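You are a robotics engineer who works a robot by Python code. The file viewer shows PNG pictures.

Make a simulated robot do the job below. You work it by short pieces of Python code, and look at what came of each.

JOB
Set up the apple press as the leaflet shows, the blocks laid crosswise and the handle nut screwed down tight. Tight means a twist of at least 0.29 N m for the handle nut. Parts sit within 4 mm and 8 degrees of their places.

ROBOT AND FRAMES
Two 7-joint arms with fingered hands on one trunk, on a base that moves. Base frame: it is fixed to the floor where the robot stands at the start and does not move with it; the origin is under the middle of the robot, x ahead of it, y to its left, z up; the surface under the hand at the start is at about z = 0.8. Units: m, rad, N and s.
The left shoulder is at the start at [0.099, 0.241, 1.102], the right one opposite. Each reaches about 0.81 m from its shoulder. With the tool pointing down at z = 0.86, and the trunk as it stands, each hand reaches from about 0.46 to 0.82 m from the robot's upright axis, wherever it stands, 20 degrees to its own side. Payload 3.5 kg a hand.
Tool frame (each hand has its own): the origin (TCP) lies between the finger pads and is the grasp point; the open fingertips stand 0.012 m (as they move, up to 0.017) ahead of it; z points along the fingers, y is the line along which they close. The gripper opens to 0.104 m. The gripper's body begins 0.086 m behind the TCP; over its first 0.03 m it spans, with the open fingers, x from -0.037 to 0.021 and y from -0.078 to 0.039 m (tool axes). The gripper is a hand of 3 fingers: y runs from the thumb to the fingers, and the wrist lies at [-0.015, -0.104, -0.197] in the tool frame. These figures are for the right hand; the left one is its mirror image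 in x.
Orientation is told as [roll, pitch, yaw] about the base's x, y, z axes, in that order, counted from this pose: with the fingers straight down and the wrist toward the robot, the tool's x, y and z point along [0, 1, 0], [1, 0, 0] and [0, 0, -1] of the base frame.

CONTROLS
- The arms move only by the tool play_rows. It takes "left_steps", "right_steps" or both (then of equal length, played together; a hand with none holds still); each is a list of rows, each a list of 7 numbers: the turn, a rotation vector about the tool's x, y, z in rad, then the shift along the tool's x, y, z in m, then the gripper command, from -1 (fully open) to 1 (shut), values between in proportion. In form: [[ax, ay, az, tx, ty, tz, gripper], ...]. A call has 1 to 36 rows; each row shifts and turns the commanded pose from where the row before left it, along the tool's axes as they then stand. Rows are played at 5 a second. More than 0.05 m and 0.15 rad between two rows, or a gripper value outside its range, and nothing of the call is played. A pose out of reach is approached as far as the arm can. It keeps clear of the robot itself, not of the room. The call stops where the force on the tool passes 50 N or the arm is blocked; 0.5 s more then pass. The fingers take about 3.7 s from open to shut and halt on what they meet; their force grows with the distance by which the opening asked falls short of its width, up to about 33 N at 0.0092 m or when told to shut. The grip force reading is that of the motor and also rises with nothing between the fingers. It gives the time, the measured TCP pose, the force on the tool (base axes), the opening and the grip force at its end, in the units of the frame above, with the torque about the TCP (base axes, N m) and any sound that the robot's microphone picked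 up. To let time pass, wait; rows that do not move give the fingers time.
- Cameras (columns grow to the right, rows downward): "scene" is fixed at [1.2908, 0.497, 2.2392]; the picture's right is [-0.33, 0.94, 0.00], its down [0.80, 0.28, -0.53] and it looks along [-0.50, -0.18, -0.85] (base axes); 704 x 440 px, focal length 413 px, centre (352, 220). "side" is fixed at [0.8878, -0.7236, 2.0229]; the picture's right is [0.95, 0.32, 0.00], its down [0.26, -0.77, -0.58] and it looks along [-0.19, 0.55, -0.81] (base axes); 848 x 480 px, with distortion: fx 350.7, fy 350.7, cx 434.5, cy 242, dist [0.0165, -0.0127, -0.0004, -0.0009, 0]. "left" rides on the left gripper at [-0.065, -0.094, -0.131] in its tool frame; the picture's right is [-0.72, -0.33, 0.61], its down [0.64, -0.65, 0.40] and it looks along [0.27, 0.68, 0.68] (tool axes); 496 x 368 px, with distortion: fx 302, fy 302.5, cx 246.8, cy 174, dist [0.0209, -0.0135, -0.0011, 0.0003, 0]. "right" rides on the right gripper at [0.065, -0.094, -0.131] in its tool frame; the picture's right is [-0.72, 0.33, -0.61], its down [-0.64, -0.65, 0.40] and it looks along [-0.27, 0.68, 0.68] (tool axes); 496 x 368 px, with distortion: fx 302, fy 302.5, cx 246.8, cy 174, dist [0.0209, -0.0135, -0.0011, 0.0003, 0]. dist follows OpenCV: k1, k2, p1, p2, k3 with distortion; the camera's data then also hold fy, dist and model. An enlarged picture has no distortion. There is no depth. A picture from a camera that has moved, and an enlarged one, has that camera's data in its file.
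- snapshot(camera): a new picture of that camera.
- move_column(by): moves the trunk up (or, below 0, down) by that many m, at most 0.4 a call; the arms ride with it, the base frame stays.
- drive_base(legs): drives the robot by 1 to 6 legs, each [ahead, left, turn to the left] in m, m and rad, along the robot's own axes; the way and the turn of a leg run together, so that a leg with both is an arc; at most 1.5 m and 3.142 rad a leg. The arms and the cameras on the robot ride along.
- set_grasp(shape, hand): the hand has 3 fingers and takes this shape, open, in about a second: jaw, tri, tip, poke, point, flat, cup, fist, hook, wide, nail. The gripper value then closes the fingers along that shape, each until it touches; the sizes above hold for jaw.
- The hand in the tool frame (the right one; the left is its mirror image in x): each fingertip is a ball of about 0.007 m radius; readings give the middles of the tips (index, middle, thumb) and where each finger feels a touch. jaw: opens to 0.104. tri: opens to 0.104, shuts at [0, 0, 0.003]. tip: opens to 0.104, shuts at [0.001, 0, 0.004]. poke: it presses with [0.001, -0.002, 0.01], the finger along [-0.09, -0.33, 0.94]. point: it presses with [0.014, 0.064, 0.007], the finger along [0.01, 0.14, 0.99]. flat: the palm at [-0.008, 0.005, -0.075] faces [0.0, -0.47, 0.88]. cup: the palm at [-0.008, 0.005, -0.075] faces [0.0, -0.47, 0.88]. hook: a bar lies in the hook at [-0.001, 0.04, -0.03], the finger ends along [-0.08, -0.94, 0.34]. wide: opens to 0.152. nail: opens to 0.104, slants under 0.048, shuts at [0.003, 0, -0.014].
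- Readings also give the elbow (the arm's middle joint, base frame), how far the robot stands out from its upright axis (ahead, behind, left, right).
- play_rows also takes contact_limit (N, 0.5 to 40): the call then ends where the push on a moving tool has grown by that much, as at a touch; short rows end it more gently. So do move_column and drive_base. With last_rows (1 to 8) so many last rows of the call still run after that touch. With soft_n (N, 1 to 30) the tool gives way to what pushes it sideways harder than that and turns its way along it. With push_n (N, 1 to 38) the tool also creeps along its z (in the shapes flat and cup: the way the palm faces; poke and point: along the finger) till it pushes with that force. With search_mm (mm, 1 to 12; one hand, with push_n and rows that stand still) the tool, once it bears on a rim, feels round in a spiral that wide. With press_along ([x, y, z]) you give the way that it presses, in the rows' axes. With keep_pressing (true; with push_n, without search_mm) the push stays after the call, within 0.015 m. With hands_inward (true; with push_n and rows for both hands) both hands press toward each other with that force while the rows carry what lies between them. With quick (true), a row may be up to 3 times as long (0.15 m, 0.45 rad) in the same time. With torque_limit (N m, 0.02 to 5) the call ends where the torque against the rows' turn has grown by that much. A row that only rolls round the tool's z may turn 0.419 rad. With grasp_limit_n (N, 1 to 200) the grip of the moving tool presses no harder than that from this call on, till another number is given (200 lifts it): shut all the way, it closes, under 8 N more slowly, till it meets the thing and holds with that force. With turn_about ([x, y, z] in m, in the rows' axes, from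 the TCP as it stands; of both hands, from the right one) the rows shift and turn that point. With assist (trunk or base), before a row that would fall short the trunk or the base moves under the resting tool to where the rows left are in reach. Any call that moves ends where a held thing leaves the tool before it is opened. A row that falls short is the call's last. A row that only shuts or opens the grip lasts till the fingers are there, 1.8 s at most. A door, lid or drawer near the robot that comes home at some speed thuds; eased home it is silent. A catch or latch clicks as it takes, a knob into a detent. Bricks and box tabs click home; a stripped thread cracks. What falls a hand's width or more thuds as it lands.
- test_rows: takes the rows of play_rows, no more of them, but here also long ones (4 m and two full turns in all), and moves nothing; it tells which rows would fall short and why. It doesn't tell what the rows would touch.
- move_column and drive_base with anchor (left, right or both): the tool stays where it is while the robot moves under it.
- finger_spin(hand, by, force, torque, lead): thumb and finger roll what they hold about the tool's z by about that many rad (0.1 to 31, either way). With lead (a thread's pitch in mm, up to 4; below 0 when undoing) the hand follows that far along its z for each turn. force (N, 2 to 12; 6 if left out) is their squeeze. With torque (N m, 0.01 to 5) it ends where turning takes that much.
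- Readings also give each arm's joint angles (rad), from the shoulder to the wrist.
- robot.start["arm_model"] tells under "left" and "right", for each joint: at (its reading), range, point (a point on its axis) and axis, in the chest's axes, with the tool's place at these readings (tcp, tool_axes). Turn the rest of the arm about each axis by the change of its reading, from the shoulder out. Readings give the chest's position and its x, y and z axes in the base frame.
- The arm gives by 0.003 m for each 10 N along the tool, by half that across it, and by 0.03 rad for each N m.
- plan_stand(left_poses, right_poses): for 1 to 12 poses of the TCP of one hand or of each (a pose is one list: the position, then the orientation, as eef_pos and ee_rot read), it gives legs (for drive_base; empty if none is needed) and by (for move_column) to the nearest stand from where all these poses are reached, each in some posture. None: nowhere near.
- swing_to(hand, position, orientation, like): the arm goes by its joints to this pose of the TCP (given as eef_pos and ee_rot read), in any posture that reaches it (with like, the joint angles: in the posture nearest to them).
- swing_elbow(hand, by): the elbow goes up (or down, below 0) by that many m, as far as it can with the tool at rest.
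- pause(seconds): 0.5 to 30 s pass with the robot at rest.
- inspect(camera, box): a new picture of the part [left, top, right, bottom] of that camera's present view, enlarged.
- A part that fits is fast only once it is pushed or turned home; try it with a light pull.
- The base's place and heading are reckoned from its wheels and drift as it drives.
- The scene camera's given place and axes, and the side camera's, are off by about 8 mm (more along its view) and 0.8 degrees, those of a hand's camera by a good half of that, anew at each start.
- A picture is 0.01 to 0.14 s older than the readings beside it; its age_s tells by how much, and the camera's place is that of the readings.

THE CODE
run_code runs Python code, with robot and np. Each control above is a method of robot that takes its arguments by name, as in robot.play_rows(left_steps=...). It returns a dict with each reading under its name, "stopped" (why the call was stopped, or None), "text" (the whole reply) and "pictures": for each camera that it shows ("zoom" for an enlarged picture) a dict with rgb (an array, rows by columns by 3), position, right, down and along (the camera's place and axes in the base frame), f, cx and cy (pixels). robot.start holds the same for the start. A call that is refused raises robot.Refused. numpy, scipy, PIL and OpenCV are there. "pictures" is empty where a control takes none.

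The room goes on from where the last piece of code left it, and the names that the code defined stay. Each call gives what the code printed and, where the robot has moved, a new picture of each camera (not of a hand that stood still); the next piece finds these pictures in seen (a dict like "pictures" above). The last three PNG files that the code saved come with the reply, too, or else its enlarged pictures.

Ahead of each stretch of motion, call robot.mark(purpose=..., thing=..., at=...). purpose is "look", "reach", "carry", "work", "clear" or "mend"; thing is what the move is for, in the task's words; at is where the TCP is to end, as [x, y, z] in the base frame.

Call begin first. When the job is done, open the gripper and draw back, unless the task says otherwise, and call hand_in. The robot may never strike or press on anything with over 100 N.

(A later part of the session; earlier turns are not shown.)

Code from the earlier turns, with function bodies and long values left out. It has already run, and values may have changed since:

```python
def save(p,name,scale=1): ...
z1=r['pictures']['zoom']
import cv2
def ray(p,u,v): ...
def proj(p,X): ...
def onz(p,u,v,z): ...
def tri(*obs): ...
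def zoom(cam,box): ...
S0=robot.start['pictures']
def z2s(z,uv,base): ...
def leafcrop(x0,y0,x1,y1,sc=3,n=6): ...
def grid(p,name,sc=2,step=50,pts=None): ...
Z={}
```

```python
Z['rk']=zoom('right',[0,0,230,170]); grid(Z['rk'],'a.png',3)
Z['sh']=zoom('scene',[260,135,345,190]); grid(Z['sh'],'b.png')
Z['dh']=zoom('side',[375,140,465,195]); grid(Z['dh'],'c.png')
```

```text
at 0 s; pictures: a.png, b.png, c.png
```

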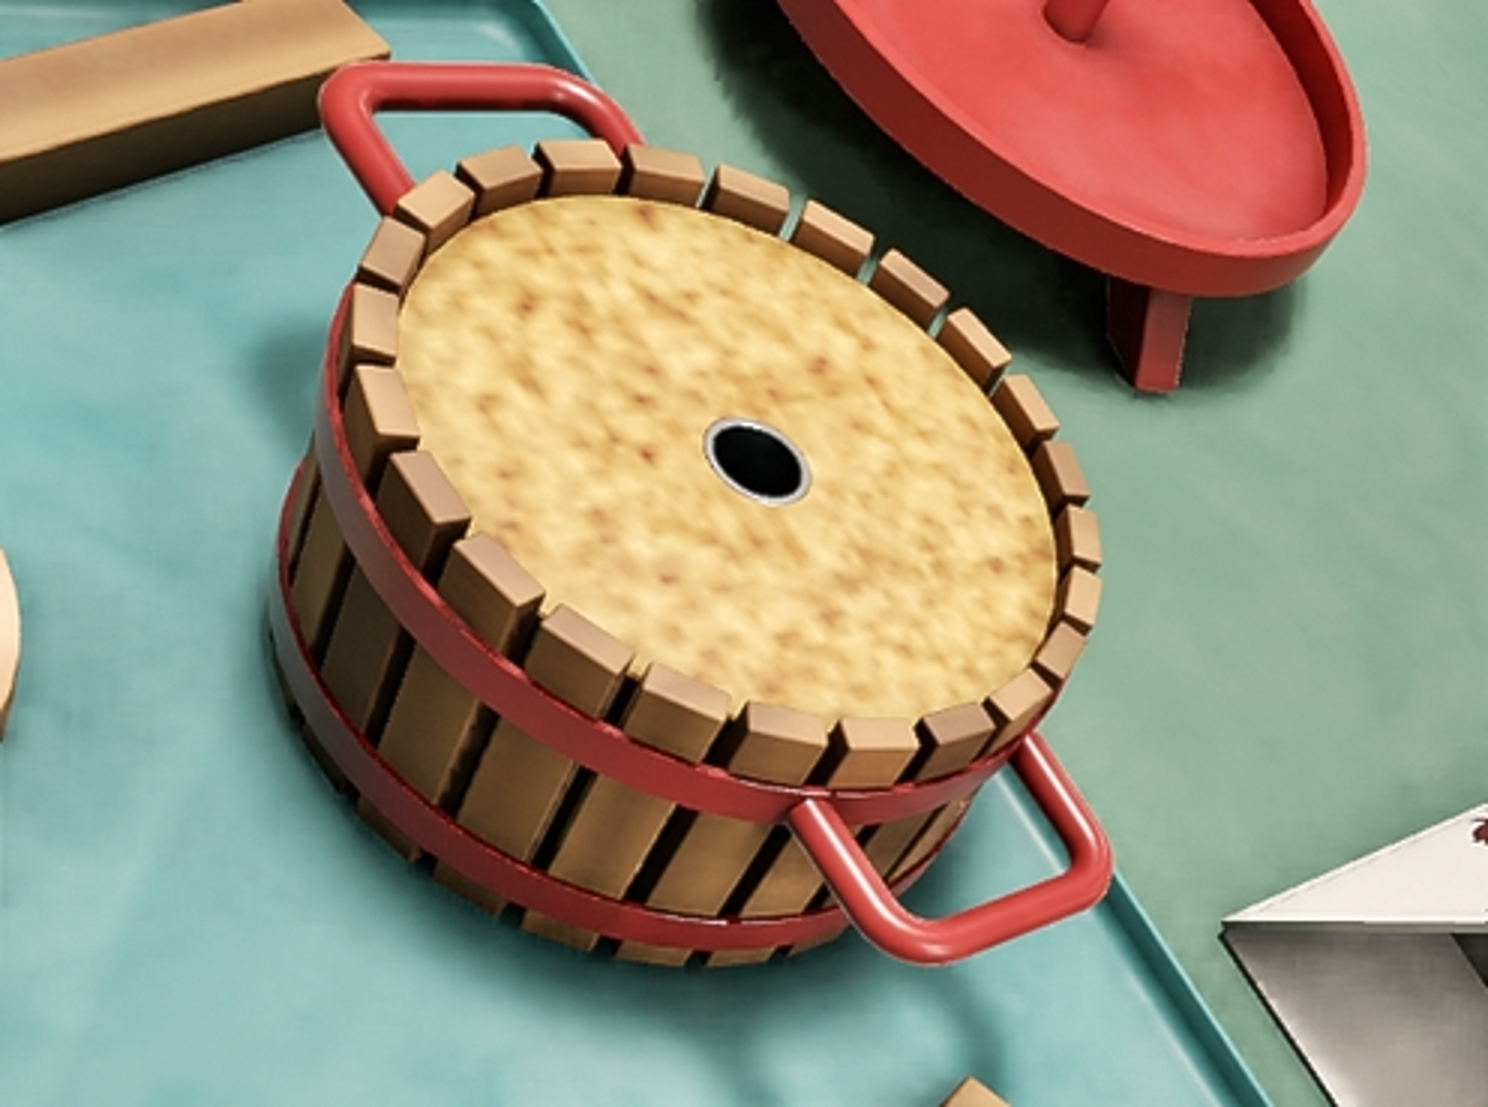

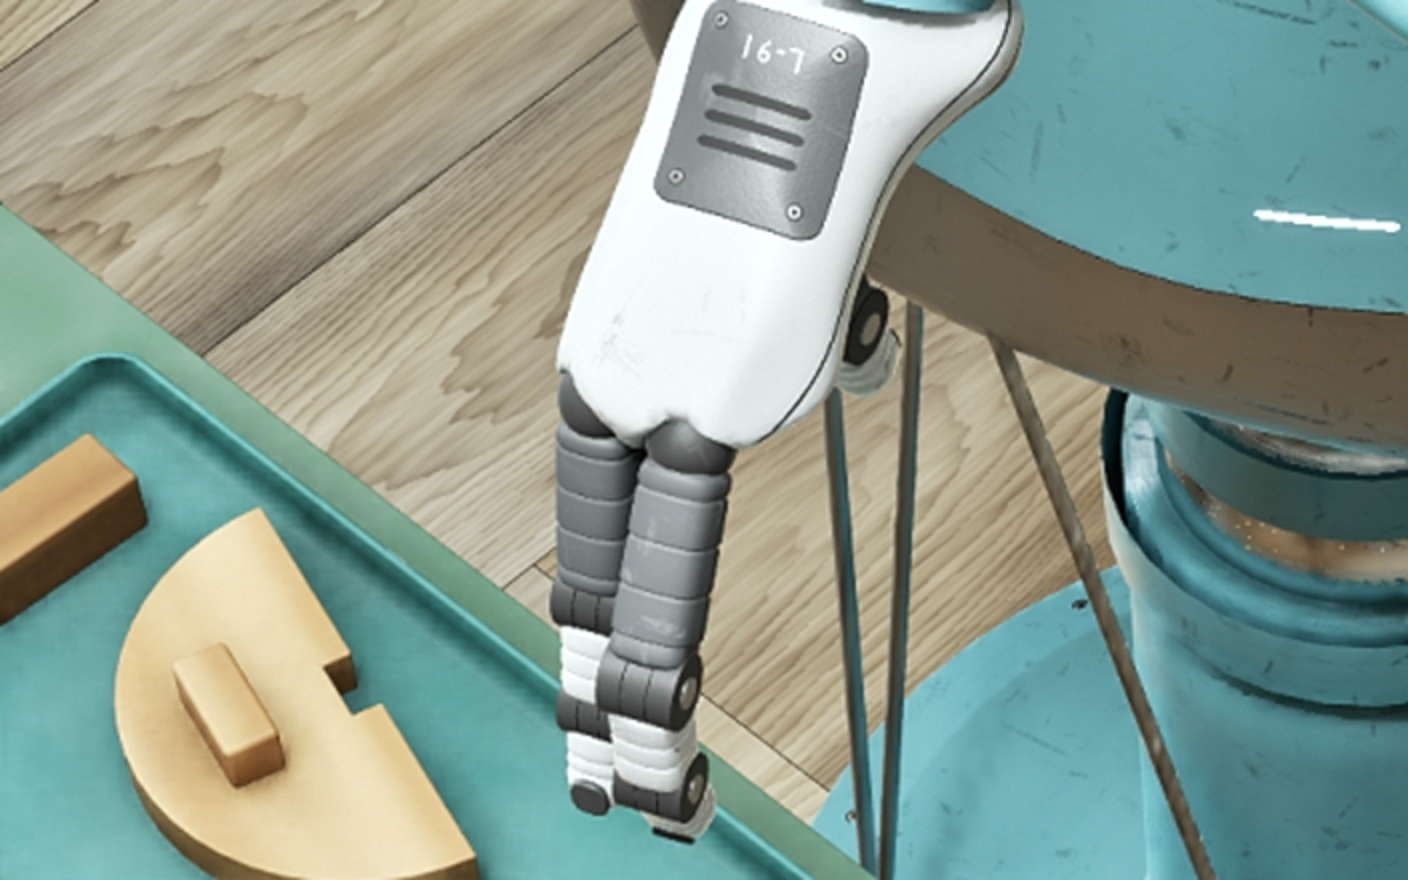

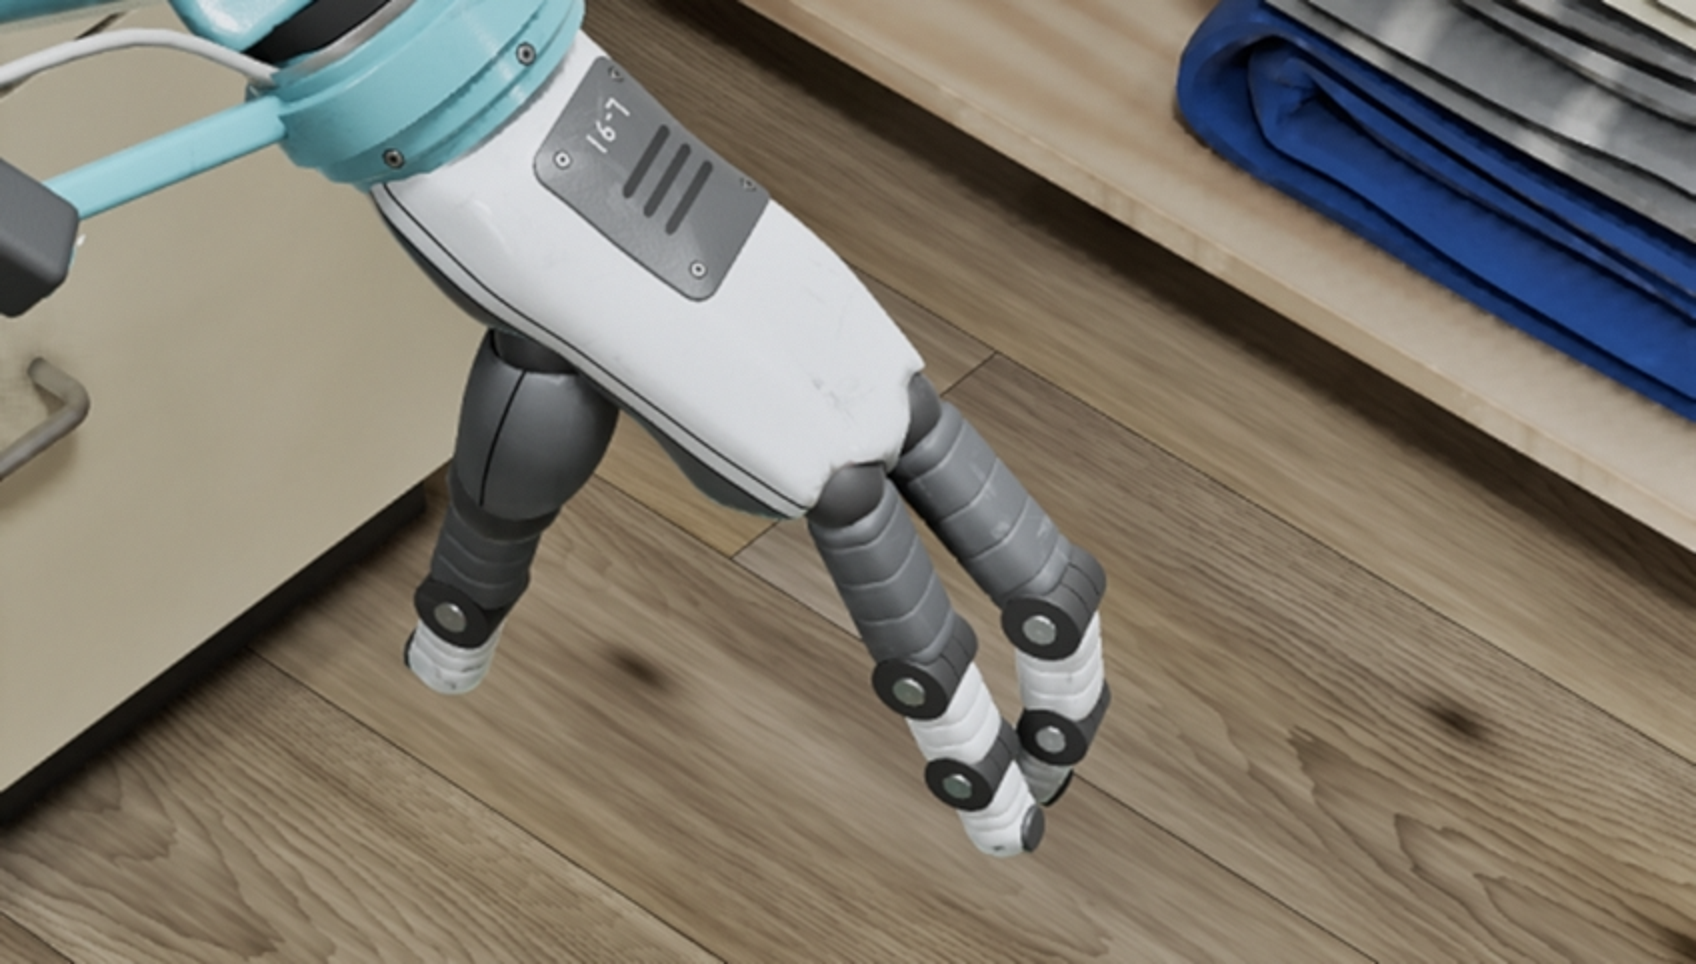

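```python
Z['sr']=zoom('scene',[160,90,250,150]); grid(Z['sr'],'a.png')
Z['dr']=zoom('side',[295,240,395,296]); grid(Z['dr'],'b.png')
Z['lf']=zoom('left',[60,110,400,368]); Z['rf']=zoom('right',[96,110,436,368])
save(np.hstack([Z['lf']['rgb'],Z['rf']['rgb']]),'c.png',2)
```

```text
at 0 s; pictures: a.png, b.png, c.png
```

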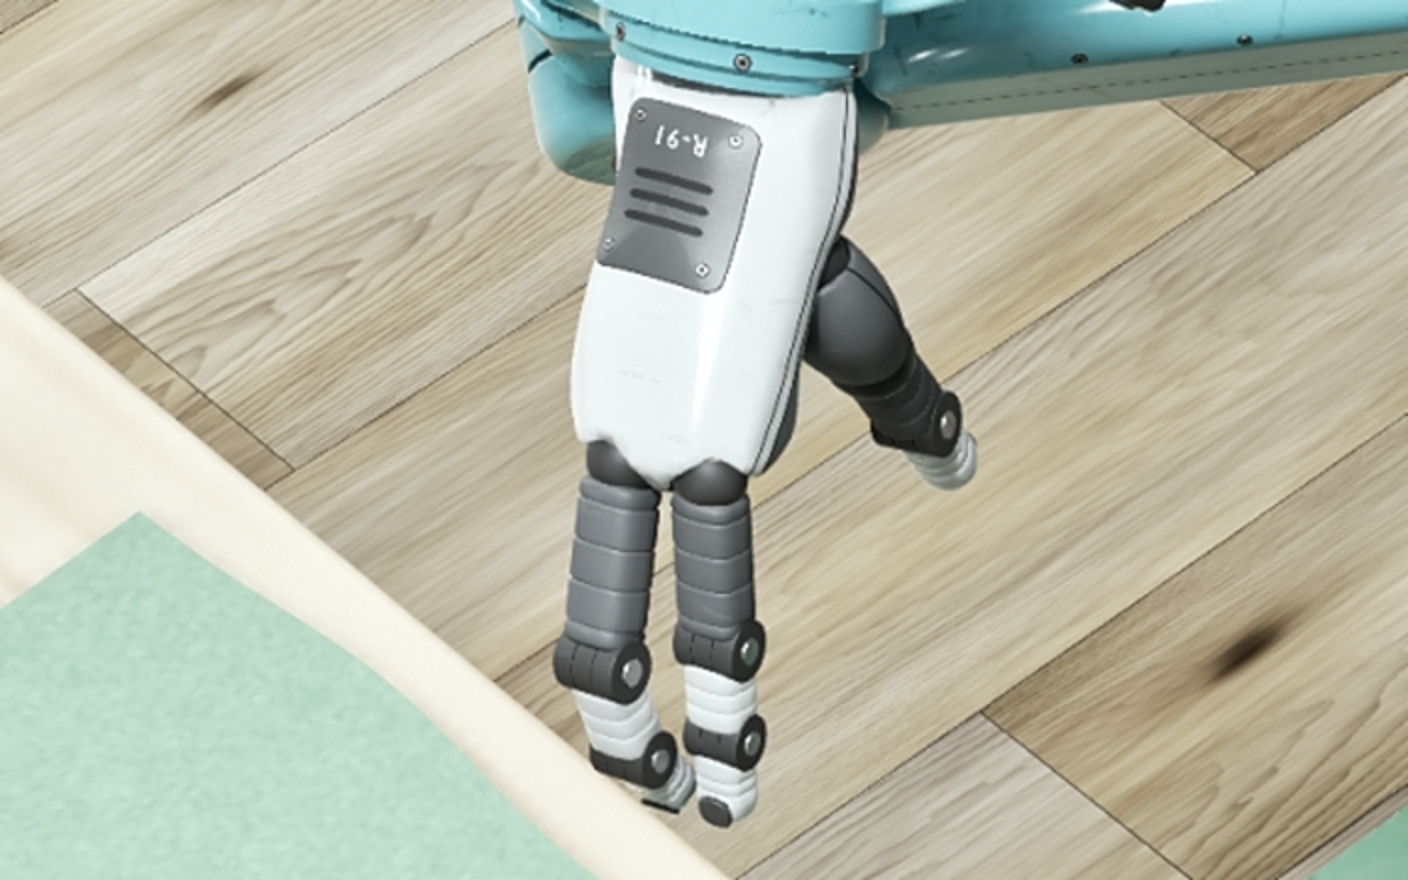

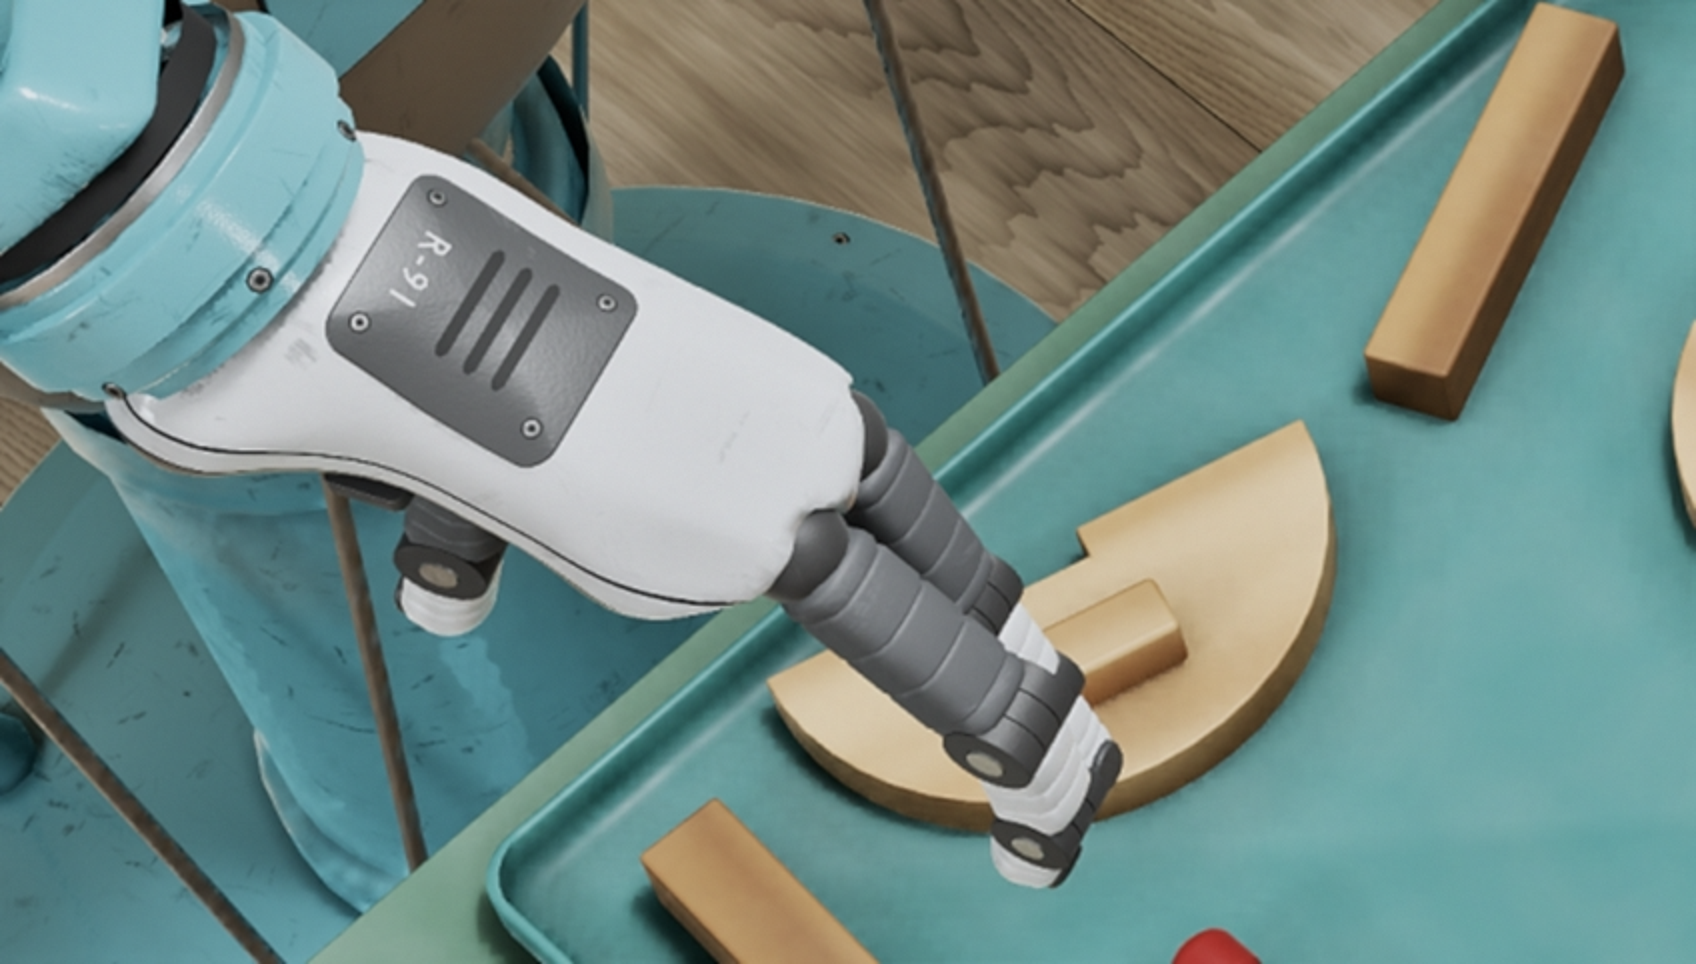

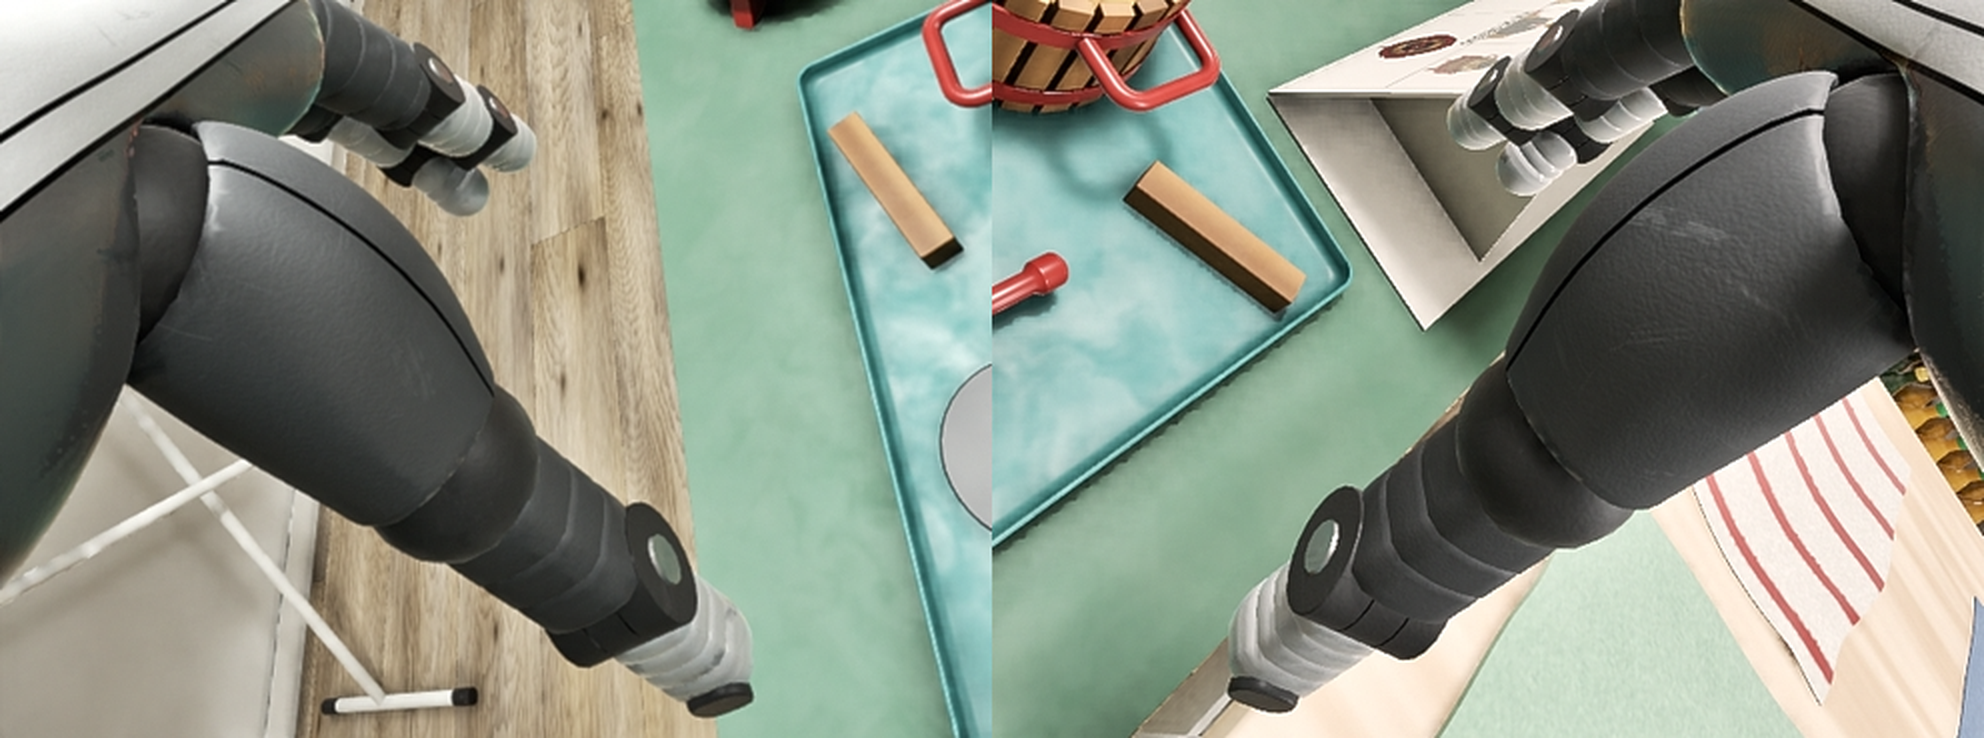

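```python
from scipy.spatial.transform import Rotation as Rot
from scipy.optimize import least_squares
R0=np.array([[0,1,0],[1,0,0],[0,0,-1.]]).T
def Rof(rpy): return Rot.from_euler('xyz',rpy).as_matrix()@R0
def rpyof(R): return Rot.from_matrix(R@R0.T).as_euler('xyz')
def pose(r,h): return np.array(r[h+'_eef_pos'],float),Rof(r[h+'_ee_rot'])
CN={'s':'scene','d':'side','l':'left','r':'right'}
def corr(p,c):
    B=np.array([p['right'],p['down'],p['along']],float).T
    U,_,Vt=np.linalg.svd(B);B=U@Vt
    B2=B@Rot.from_rotvec(c[:3]).as_matrix()
    q=dict(p);q['right'],q['down'],q['along']=B2.T;q['position']=np.array(p['position'])+B@c[3:]
    return q
SC={k:(2 if k[0] in 'sd' else 3) for k in Z}; SC['lf']=SC['rf']=2
def px(k,u,v): s=SC[k]; return (u+.5)/s-.5,(v+.5)/s-.5
OB={
'A0':dict(sp=(583,132),dp=(350,628)),'A1':dict(sp=(557,181),dp=(415,643)),'A2':dict(sp=(861,271),dp=(551,359)),'A3':dict(sp=(886,221),dp=(490,342)),
'a1':dict(sp=(565,215),dp=(422,678)),'a2':dict(sp=(866,303),dp=(557,397)),
'B0':dict(sk=(1146,520),dk=(887,133),lk=(778,972)),'B1':dict(sk=(1198,543),dk=(914,82),lk=(706,1018)),'B2':dict(sk=(1037,809),dk=(1243,200),lk=(511,751)),'B3':dict(sk=(982,785),dk=(1219,255),lk=(569,710),rk=(391,52)),
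'b0':dict(dk=(887,167),lk=(798,998)),'b1':dict(sk=(1207,568),lk=(729,1042)),
'C0':dict(sn=(951,142),dn=(356,106)),'C1':dict(sn=(986,174),dn=(400,70)),'C2':dict(sn=(751,337),dn=(586,260),rn=(220,779)),'C3':dict(sn=(716,304),dn=(537,297),rn=(264,858)),
'c2':dict(sn=(763,367),dn=(594,284)),
'D0':dict(sk=(222,78),dn=(1005,759),rn=(985,399)),'D1':dict(sk=(192,125),dn=(1066,777),rn=(1012,356)),'D2':dict(dn=(1178,474),rn=(770,168)),'D3':dict(sk=(493,165),dn=(1122,458),rn=(735,207)),
'H0':dict(sp=(663,369),dp=(660,538),lp=(1457,714)),'H1':dict(sp=(353,633),dp=(993,797),lp=(1168,65)),
'H2':dict(sp=(532,482),dp=(799,646),lp=(1320,405)),'H3':dict(sp=(515,466),dp=(783,663),lp=(1366,394)),'H4':dict(sp=(472,502),dp=(830,699),lp=(1326,303)),'H5':dict(sp=(488,517),dp=(848,682),lp=(1279,314)),
'K0':dict(sp=(445,357),dp=(669,705)),'K1':dict(sp=(479,385),dp=(704,671)),'K2':dict(sp=(399,451),dp=(790,738)),'K3':dict(sp=(366,424),dp=(755,772)),
'G0':dict(sn=(1076,195),dr=(768,682)),'G1':dict(sn=(1235,454),dr=(1301,420)),'G2':dict(sn=(1165,340),dr=(1078,528)),'G3':dict(sn=(1144,348),dr=(1089,555)),
'plate':dict(sp=(684,597),dp=(966,476),lp=(922,460)),'washer':dict(sp=(889,440),dp=(744,352),lp=(1111,942)),
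'nut':dict(sn=(689,512),dn=(820,266),rn=(399,440)),'bask':dict(sk=(661,312),dk=(771,478),lk=(1244,358),rk=(757,461)),
'top':dict(sb=(501,143),db=(947,104)),'foot':dict(sb=(716,414),db=(781,487),lb=(702,572)),
'leaf':dict(sk=(245,477),rk=(1222,922),dn=(1462,674)),
'leg0':dict(db=(462,775),rk=(1138,390),lb=(1241,508)),'leg1':dict(db=(505,818),rk=(1174,388)),
}
# screws on the hands (right-hand tool coordinates; left mirrored)
HS=[dict(sh=(721,19),dh=(562,160),sr=(736,141),dr=(436,197)),dict(sh=(839,54),dh=(616,73),sr=(641,115),dr=(359,322)),
    dict(sh=(675,176),dh=(698,269),sr=(702,269),dr=(606,302)),dict(sh=(794,211),dh=(747,184),sr=(608,244),dr=(531,428))]
st=robot.start
PL=pose(st,'left');PR=pose(st,'right')
def tipw(r,h,i): p,R=pose(r,h); return p+R@np.array(r[h+'_fingertips'][i])
TIP=[('sr','right',2,(950,465),8),('sr','right',0,(728,797),8),('dh','left',2,(447,663),8),('dh','left',0,(1003,826),8),('dr','right',2,(447,600),8),('sh','left',2,(868,365),10),
 ('lf','left',0,(510,148),5),('lf','left',1,(462,192),5),('lf','left',2,(708,655),10),('rf','right',0,(482,126),5),('rf','right',1,(532,172),5),('rf','right',2,(282,645),10)]
names=list(OB)
X0=np.array([tri(*[(Z[k],*px(k,*uv)) for k,uv in OB[n].items()])[0] for n in names])
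h0=np.array([PR[1].T@(tri(*[(Z[k],*px(k,*o[k])) for k in ('sr','dr')])[0]-PR[0]) for o in HS])
ci={'s':0,'d':1,'l':2,'r':3}
groups=[[n for n in names if n[0] in 'ABCD'],[n for n in names if n[0] in 'HG'],['a1','a2','b0','b1','c2']]
def res(x,verbose=False):
    C=x[:24].reshape(4,6);h=x[24:36].reshape(4,3);X=dict(zip(names,x[36:].reshape(-1,3)))
    Zc={k:corr(Z[k],C[ci[k[0]]]) for k in Z}
    out=[]
    for n in names:
        for k,uv in OB[n].items():
            e=(proj(Zc[k],X[n])[0]-px(k,*uv))*SC[k]/(1.5 if k[0] in 'sd' else 2.5)/(3 if n in('foot','leg0','leg1') else 1); out+=list(e)
            if verbose and np.abs(e).max()>1.8: print(n,k,e)
    for i,o in enumerate(HS):
        for k,uv in o.items():
            W=PL[0]+PL[1]@(h[i]*[-1,1,1]) if k[1]=='h' else PR[0]+PR[1]@h[i]
            e=(proj(Zc[k],W)[0]-px(k,*uv))*SC[k]/3; out+=list(e)
            if verbose: print('screw',i,k,e*3)
    for k,hd,i,uv,s in TIP:
        e=(proj(Zc[k],tipw(st,hd,i))[0]-px(k,*uv))*SC[k]/s; out+=list(e)
        if verbose: print('tip',k,i,e*s)
    for g in groups:
        z=np.array([X[n][2] for n in g]); out+=list((z-z.mean())/0.0003)
    out+=list((X['top']-X['foot'])[:2]/0.0005)
    for i in range(4):
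        m=1 if i<2 else .55
        out+=list(C[i,:3]/(0.010*m))+list(C[i,3:]/(np.array([.006,.006,.012])*m))
    return np.array(out)
sol=least_squares(res,np.r_[np.zeros(24),h0.ravel(),X0.ravel()],x_scale=0.001,loss='soft_l1',f_scale=2)
res(sol.x,True)
CC=dict(zip(['scene','side','left','right'],sol.x[:24].reshape(4,6)));HSC=sol.x[24:36].reshape(4,3);XW=dict(zip(names,sol.x[36:].reshape(-1,3)))
print(CC,HSC)
for n in names: print(n,XW[n])
```

```text
screw 0 sh [-0.1224  0.9199]
screw 0 dh [-0.6752  0.6408]
screw 0 sr [-1.0138 -1.0897]
screw 0 dr [ 0.0824 -0.3356]
screw 1 sh [-0.1387  0.7908]
screw 1 dh [-0.3514  0.8883]
screw 1 sr [-1.0577 -1.0013]
screw 1 dr [-0.2141 -0.4582]
screw 2 sh [0.5328 0.2753]
screw 2 dh [-0.5132  0.4848]
screw 2 sr [-0.9036 -0.1703]
screw 2 dr [ 0.2904 -0.5736]
screw 3 sh [0.1471 0.9083]
screw 3 dh [0.3877 0.251 ]
screw 3 sr [ 0.2557 -0.7937]
screw 3 dr [-0.286  -0.5174]
tip sr 2 [-8.515  -3.4274]
tip sr 0 [ 0.2453 -3.1296]
tip dh 2 [ 4.4968 -7.1083]
tip dh 0 [-1.9703 -2.5522]
tip dr 2 [0.0369 2.3451]
tip sh 2 [-0.4561 -1.2335]
tip lf 0 [1.2048 3.2951]
tip lf 1 [-0.6525  3.0633]
tip lf 2 [-4.4651 -4.0588]
tip rf 0 [-3.0399  0.1061]
tip rf 1 [-2.5882  0.7869]
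tip rf 2 [ 3.8513 -3.5963]
{'scene': array([-0.008 ,  0.0009, -0.0165,  0.0032, -0.0007,  0.0043]), 'side': array([-0.0048,  0.0034, -0.0029, -0.0027, -0.004 , -0.0048]), 'left': array([ 0.0047, -0.0008, -0.0054, -0.0024,  0.001 ,  0.    ]), 'right': array([-0.0074,  0.0048,  0.0055,  0.0006,  0.0045,  0.0045])} [[ 0.005  -0.0239 -0.1339]
 [-0.0196 -0.0232 -0.1344]
 [ 0.0051  0.0011 -0.1164]
 [-0.0194  0.0013 -0.1164]]
A0 [ 0.417  -0.0782  0.8282]
A1 [ 0.4378 -0.0774  0.8284]
A2 [0.4353 0.0308 0.8283]
A3 [0.4146 0.0307 0.8283]
a1 [ 0.4375 -0.0773  0.8087]
a2 [0.4351 0.0307 0.8086]
B0 [ 0.6811 -0.0081  0.8283]
B1 [0.683  0.0126 0.8283]
B2 [0.791  0.0048 0.8283]
B3 [ 0.7893 -0.016   0.8282]
b0 [ 0.6815 -0.0082  0.8087]
b1 [0.6826 0.0128 0.8087]
C0 [ 0.3193 -0.2535  0.8284]
C1 [ 0.3278 -0.2349  0.8283]
C2 [ 0.4262 -0.281   0.8282]
C3 [ 0.417  -0.2999  0.8283]
c2 [ 0.4254 -0.2812  0.8086]
D0 [ 0.6352 -0.3967  0.8283]
D1 [ 0.6563 -0.396   0.8283]
D2 [ 0.6539 -0.2872  0.8284]
D3 [ 0.6333 -0.2874  0.8283]
H0 [ 0.4903 -0.016   0.823 ]
H1 [ 0.6156 -0.0672  0.8228]
H2 [ 0.5441 -0.0379  0.8229]
H3 [ 0.5414 -0.0453  0.823 ]
H4 [ 0.5588 -0.0525  0.8231]
H5 [ 0.5618 -0.0451  0.823 ]
K0 [ 0.5197 -0.078   0.8385]
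K1 [ 0.5249 -0.0636  0.8376]
K2 [ 0.5569 -0.0766  0.8378]
K3 [ 0.5516 -0.0907  0.8382]
G0 [ 0.3222 -0.2017  0.823 ]
G1 [ 0.4084 -0.0969  0.8229]
G2 [ 0.3716 -0.1414  0.8231]
G3 [ 0.3773 -0.1471  0.8231]
plate [0.5721 0.0288 0.8332]
washer [0.4859 0.0609 0.8157]
nut [ 0.5085 -0.2595  0.8372]
bask [ 0.6974 -0.1665  0.899 ]
top [ 0.9869 -0.096   1.0579]
foot [ 0.9869 -0.0961  0.8499]
leaf [ 0.7663 -0.3148  0.8083]
leg0 [ 0.9251 -0.1875  0.8074]
leg1 [ 0.9393 -0.1949  0.8066]
at 0 s; pictures: none, as the robot has not moved
```

```python
ZC={k:corr(Z[k],CC[CN[k[0]]]) for k in Z}
def T(**o): return tri(*[(ZC[k],*px(k,*uv)) for k,uv in o.items()])
def ortho(p,c,z,half=0.13,n=800,yaw=0,ticks=0.01):
    s=np.linspace(-half,half,n); U,V=np.meshgrid(s,-s)
    ca,sa=np.cos(yaw),np.sin(yaw)
    P=np.stack([c[0]+ca*U-sa*V,c[1]+sa*U+ca*V,np.full_like(U,z)],-1).reshape(-1,3)
    uv=proj(p,P).reshape(n,n,2).astype(np.float32)
    im=cv2.remap(p['rgb'],uv[...,0],uv[...,1],cv2.INTER_CUBIC)
    if ticks:
        ov=im.copy()
        for t in np.arange(-int(half/ticks),int(half/ticks)+1):
            q=int(round((t*ticks+half)/(2*half)*(n-1)))
            col=(255,255,0) if t==0 else ((0,0,255) if t%5==0 else (255,255,255))
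            cv2.line(ov,(q,0),(q,n),col,1);cv2.line(ov,(0,q),(n,q),col,1)
        im=cv2.addWeighted(im,.65,ov,.35,0)
    return im
# handle bar: line fit from centre-line pixels
def linefit(obs,x0):
    def f(x):
        a=np.array([x0[0],x[0],x[1]]);d=np.array([np.cos(x[2]),np.sin(x[2]),0]);o_=[]
        for k,uv in obs:
            o,r=ray(ZC[k],*px(k,*uv));n=np.cross(d,r);n/=np.linalg.norm(n);o_.append(n@(o-a))
        return o_
    s=least_squares(f,x0[1:]);return s.x,np.round(s.fun,4)
print(linefit([('sk',(868,558)),('sk',(920,510)),('dk',(990,216)),('dk',(1050,262)),('lk',(735,580)),('lk',(762,645)),('rk',(420,87)),('rk',(510,88))],[0.735,-0.06,0.88,-0.35]))
print(linefit([('sk',(430,171)),('sk',(485,123)),('dk',(470,766)),('dk',(530,818)),('rk',(990,925)),('rk',(1045,902))],[0.66,-0.27,0.88,-0.35]))
print('stave',T(sk=(785,453),dk=(930,264)), T(dk=(966,293),sk=(778,440)))
save(np.hstack([ortho(ZC['sk'],XW['bask'],0.884),ortho(ZC['dk'],XW['bask'],0.884)]),'a.png')
save(np.hstack([ortho(ZC['sb'],XW['top'],0.866,0.15),ortho(ZC['db'],XW['top'],0.866,0.15)]),'b.png')
save(np.hstack([ortho(ZC['sb'],XW['top'],0.806,0.15),ortho(ZC['db'],XW['top'],0.806,0.15)]),'c.png')
```

```text
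(array([-0.061 ,  0.8838, -0.3676]), array([ 0.    , -0.0005,  0.    , -0.0008,  0.0008,  0.0003,  0.0001, -0.0001]))
(array([-0.2721,  0.8843, -0.3561]), array([ 0.0004, -0.0004, -0.0001, -0.001 ,  0.0005,  0.0006]))
stave (array([ 0.7273, -0.0971,  0.9104]), [0.0076, 0.0076]) (array([ 0.7327, -0.1012,  0.9131]), [0.0001, 0.0001])
at 0 s; pictures: a.png, b.png, c.png
```

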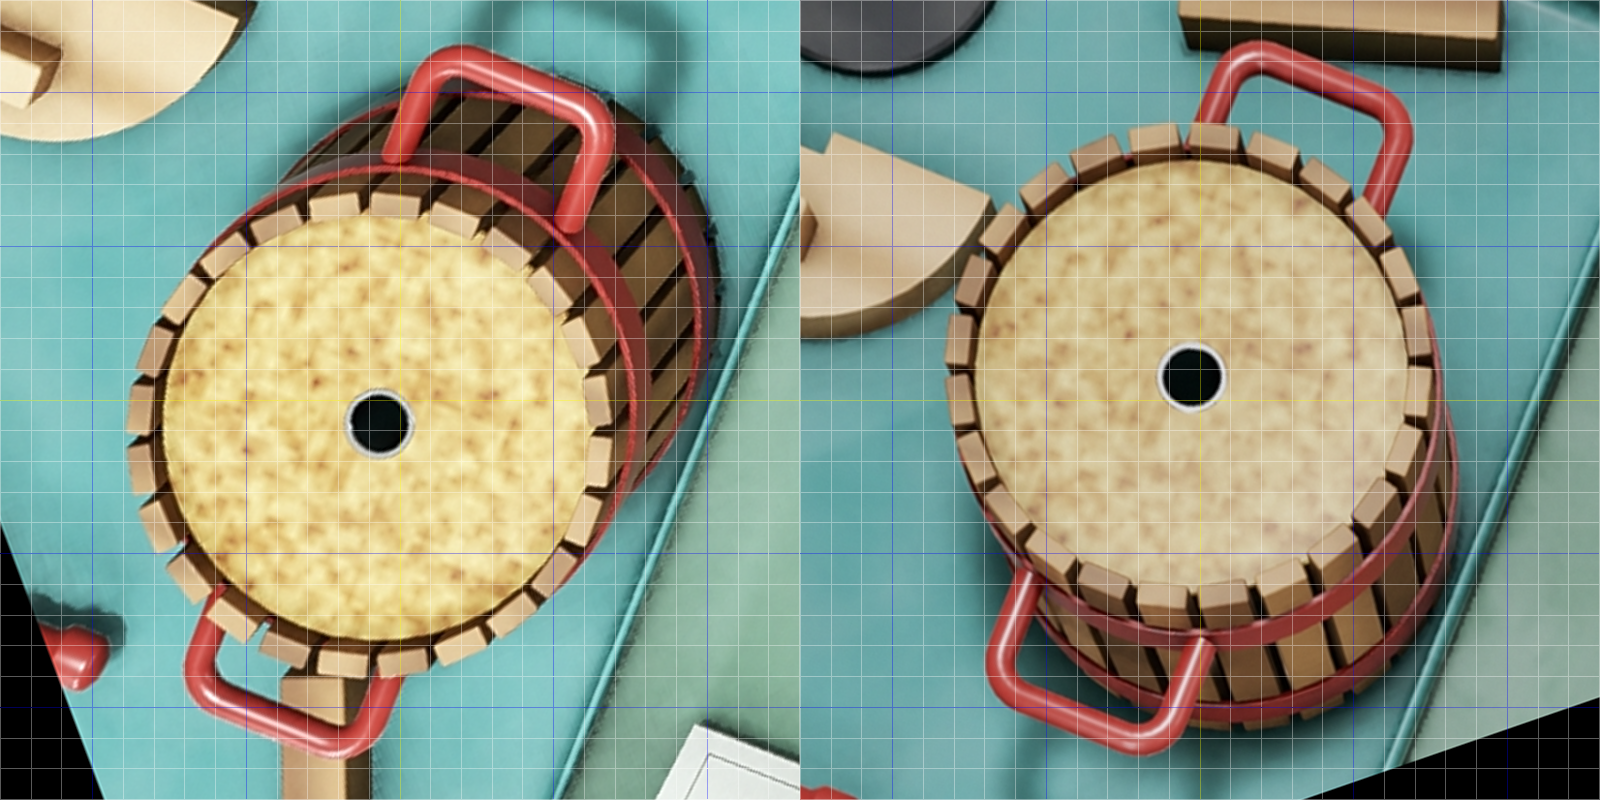

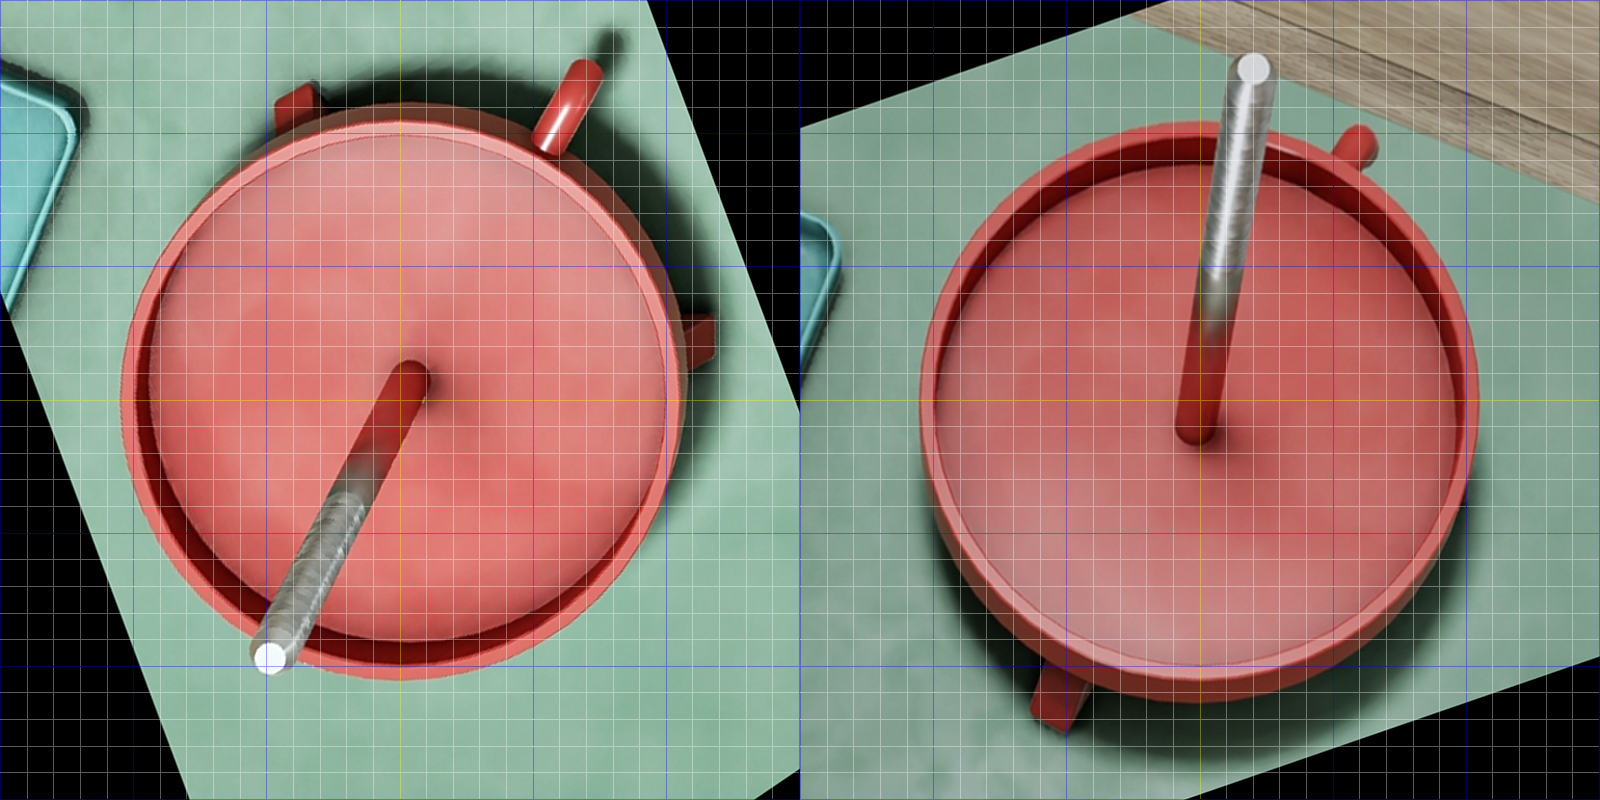

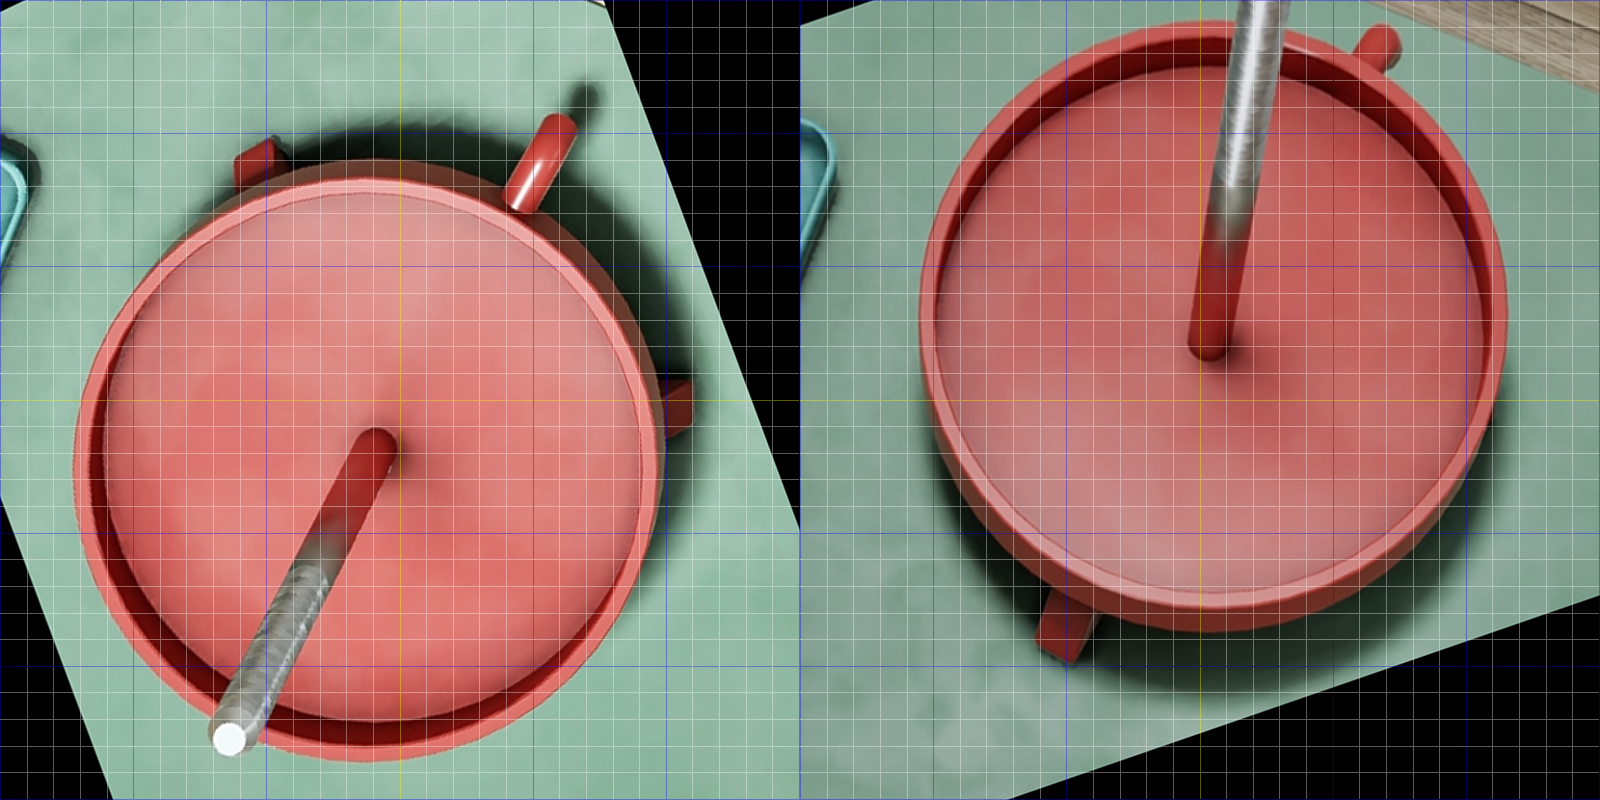

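```python
SCc={k:corr(S0[k],CC[k]) for k in S0}
for uv in [(366,231),(254,145),(43,300),(160,437)]: print(onz(SCc['scene'],*uv,0.805))
for uv in [(420,207),(632,346),(301,309)]: print(onz(SCc['side'],*uv,0.805))
print('edge',onz(ZC['sb'],*px('sb',1072,878),0.805),onz(ZC['sb'],*px('sb',1406,548),0.805),onz(ZC['db'],*px('db',800,0),0.805),onz(ZC['db'],*px('db',1694,597),0.805))
z1c=corr(z1,CC['scene'])
print('leaf top right',tri((z1c,425,25),(ZC['dn'],*px('dn',1110,768))), 'top left',tri((z1c,98.5,255.5),(SCc['side'],538,470)),'bl',onz(z1c,292,418,0.806))
AM=robot.start['arm_model']
def fk(h,q,full=False):
    m=AM[h];R=np.eye(3);t=np.zeros(3);P=[];A=[]
    for i in range(7):
        p=np.array(m['point'][i]);a=np.array(m['axis'][i]);a=a/np.linalg.norm(a)
        P.append(R@p+t);A.append(R@a)
        Ri=cv2.Rodrigues(a*(q[i]-m['at'][i]))[0]
        t=t+R@(p-Ri@p);R=R@Ri
    tp=R@np.array(m['tcp'])+t;TR=R@np.array(m['tool_axes']).T
    return (tp,TR,np.array(P),np.array(A)) if full else (tp,TR)
for h in ('left','right'):
    tp,TR,P,A=fk(h,st[h+'_joint angles'],True)
    Cx=np.array(st['chest axes']).T;cp=np.array(st['chest position'])
    print(h,cp+Cx@tp);print((Cx@P.T).T+cp);print('tool frame wrist pts',(P[4:]-tp)@TR,A[4:]@TR)
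    q0=np.zeros(7);print(fk(h,q0,True))
```

```text
[0.4794 0.2764 0.805 ]
[ 0.2284 -0.3545  0.805 ]
[ 1.1615 -0.7229  0.805 ]
[ 1.3911 -0.0752  0.805 ]
[0.4795 0.2682 0.805 ]
[ 1.4143 -0.0956  0.805 ]
[ 0.234  -0.3539  0.805 ]
edge [1.0636 0.0514 0.805 ] [0.9414 0.0995 0.805 ] [0.9643 0.0893 0.805 ] [ 1.24  -0.022  0.805]
leaf top right (array([ 0.7123, -0.4554,  1.0675]), [0.0002, 0.0002]) top left (array([ 1.1015, -0.6049,  1.0659]), [0.0006, 0.0006]) bl [ 1.1548 -0.4679  0.806 ]
left [0.5381 0.0727 1.173 ]
[[0.0985 0.1733 1.1026]
 [0.0985 0.2403 1.1026]
 [0.1825 0.265  1.1254]
 [0.3807 0.2995 1.1956]
 [0.4158 0.2374 1.2561]
 [0.4339 0.0876 1.3704]
 [0.467  0.0877 1.3265]]
tool frame wrist pts [[ 0.165  -0.122  -0.083 ]
 [ 0.0151 -0.1044 -0.1972]
 [ 0.0151 -0.0713 -0.1534]] [[ 0.7918 -0.093   0.6036]
 [-0.4837 -0.699   0.5267]
 [ 0.0001 -0.6018 -0.7986]]
(array([-0.0154,  0.2255, -0.8003]), array([[ 0.0002,  0.7986, -0.6018],
       [ 1.    , -0.    ,  0.0002],
       [ 0.0002, -0.6018, -0.7986]]), array([[ 0.02  ,  0.1735,  0.    ],
       [ 0.02  ,  0.2405,  0.    ],
       [ 0.0201,  0.2405, -0.0905],
       [ 0.0488,  0.2404, -0.3016],
       [ 0.02  ,  0.2404, -0.3906],
       [ 0.02  ,  0.2405, -0.5799],
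       [ 0.02  ,  0.2405, -0.6349]]), array([[ 0.    , -1.    ,  0.    ],
       [ 1.    ,  0.    , -0.0001],
       [ 0.0001, -0.    ,  1.    ],
       [-0.0001, -1.    ,  0.    ],
       [ 0.0001, -0.0001,  1.    ],
       [-0.0001, -1.    , -0.0001],
       [ 0.    , -0.0001,  1.    ]]))
right [ 0.4572 -0.3349  1.1209]
[[ 0.0985 -0.1737  1.1026]
 [ 0.0985 -0.2407  1.1026]
 [ 0.1409 -0.3204  1.0958]
 [ 0.2557 -0.4997  1.103 ]
 [ 0.3    -0.4649  1.1777]
 [ 0.3531 -0.3497  1.3183]
 [ 0.386  -0.3498  1.2742]]
tool frame wrist pts [[-0.1301 -0.1572 -0.0565]
 [-0.0151 -0.1044 -0.1972]
 [-0.0151 -0.0714 -0.1533]] [[ 0.608   0.2786 -0.7434]
 [-0.7404  0.5369 -0.4045]
 [-0.0001  0.6018  0.7987]]
(array([-0.0153, -0.2254, -0.8004]), array([[ 0.0001,  0.7987, -0.6018],
       [ 1.    , -0.0001,  0.0002],
       [ 0.0001, -0.6018, -0.7987]]), array([[ 0.02  , -0.1735,  0.    ],
       [ 0.02  , -0.2405,  0.    ],
       [ 0.02  , -0.2405, -0.0906],
       [ 0.0487, -0.2406, -0.3016],
       [ 0.02  , -0.2405, -0.3907],
       [ 0.02  , -0.2406, -0.58  ],
       [ 0.0199, -0.2405, -0.635 ]]), array([[ 0.    , -1.    ,  0.    ],
       [-1.    ,  0.    ,  0.0001],
       [-0.0001,  0.    , -1.    ],
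       [ 0.    , -1.    ,  0.    ],
       [-0.0001,  0.    , -1.    ],
       [-0.    , -1.    , -0.0001],
       [-0.    ,  0.    , -1.    ]]))
at 0 s; pictures: none, as the robot has not moved
```

```python
Z['sR']=zoom('scene',[180,20,430,250]); SC['sR']=2; grid(Z['sR'],'a.png')
Z['dR']=zoom('side',[200,95,460,345]); SC['dR']=2; grid(Z['dR'],'b.png')
for k in ('sR','dR'): ZC[k]=corr(Z[k],CC[CN[k[0]]])
save(np.hstack([ortho(SCc['scene'],[0.5,0.5],0,1.4,800,ticks=0.1),ortho(SCc['side'],[0.5,0.5],0,1.4,800,ticks=0.1)]),'c.png')
# finger joints of the open hand (right tool frame)
for nm,uvR,uvL in [('iPIP',(748,650),(908,690)),('iDIP',(751,742),(957,785)),('mPIP',(630,671),(1038,628)),('mDIP',(660,760),(1051,738)),('tIP',(948,422),(450,616))]:
    o1,d1=ray(ZC['sr'],*px('sr',*uvR));o2,d2=ray(ZC['dh'],*px('dh',*uvL))
    o1=PR[1].T@(o1-PR[0]);d1=PR[1].T@d1;o2=PL[1].T@(o2-PL[0])*[-1,1,1];d2=PL[1].T@d2*[-1,1,1]
    M1=np.eye(3)-np.outer(d1,d1);M2=np.eye(3)-np.outer(d2,d2)
    X=np.linalg.solve(M1+M2,M1@o1+M2@o2);print(nm,X,np.linalg.norm(M1@(X-o1)))
```

```text
iPIP [ 0.0169  0.0439 -0.0373] 2.473318162485945e-05
iDIP [ 0.0152  0.0527 -0.0138] 5.226980988552156e-06
mPIP [-0.0023  0.063  -0.0419] 3.118741654327087e-06
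mDIP [-0.0021  0.0656 -0.014 ] 8.867442979687991e-05
tIP [ 0.0121 -0.052  -0.0217] 0.00018293031894136275
at 0 s; pictures: a.png, b.png, c.png
```

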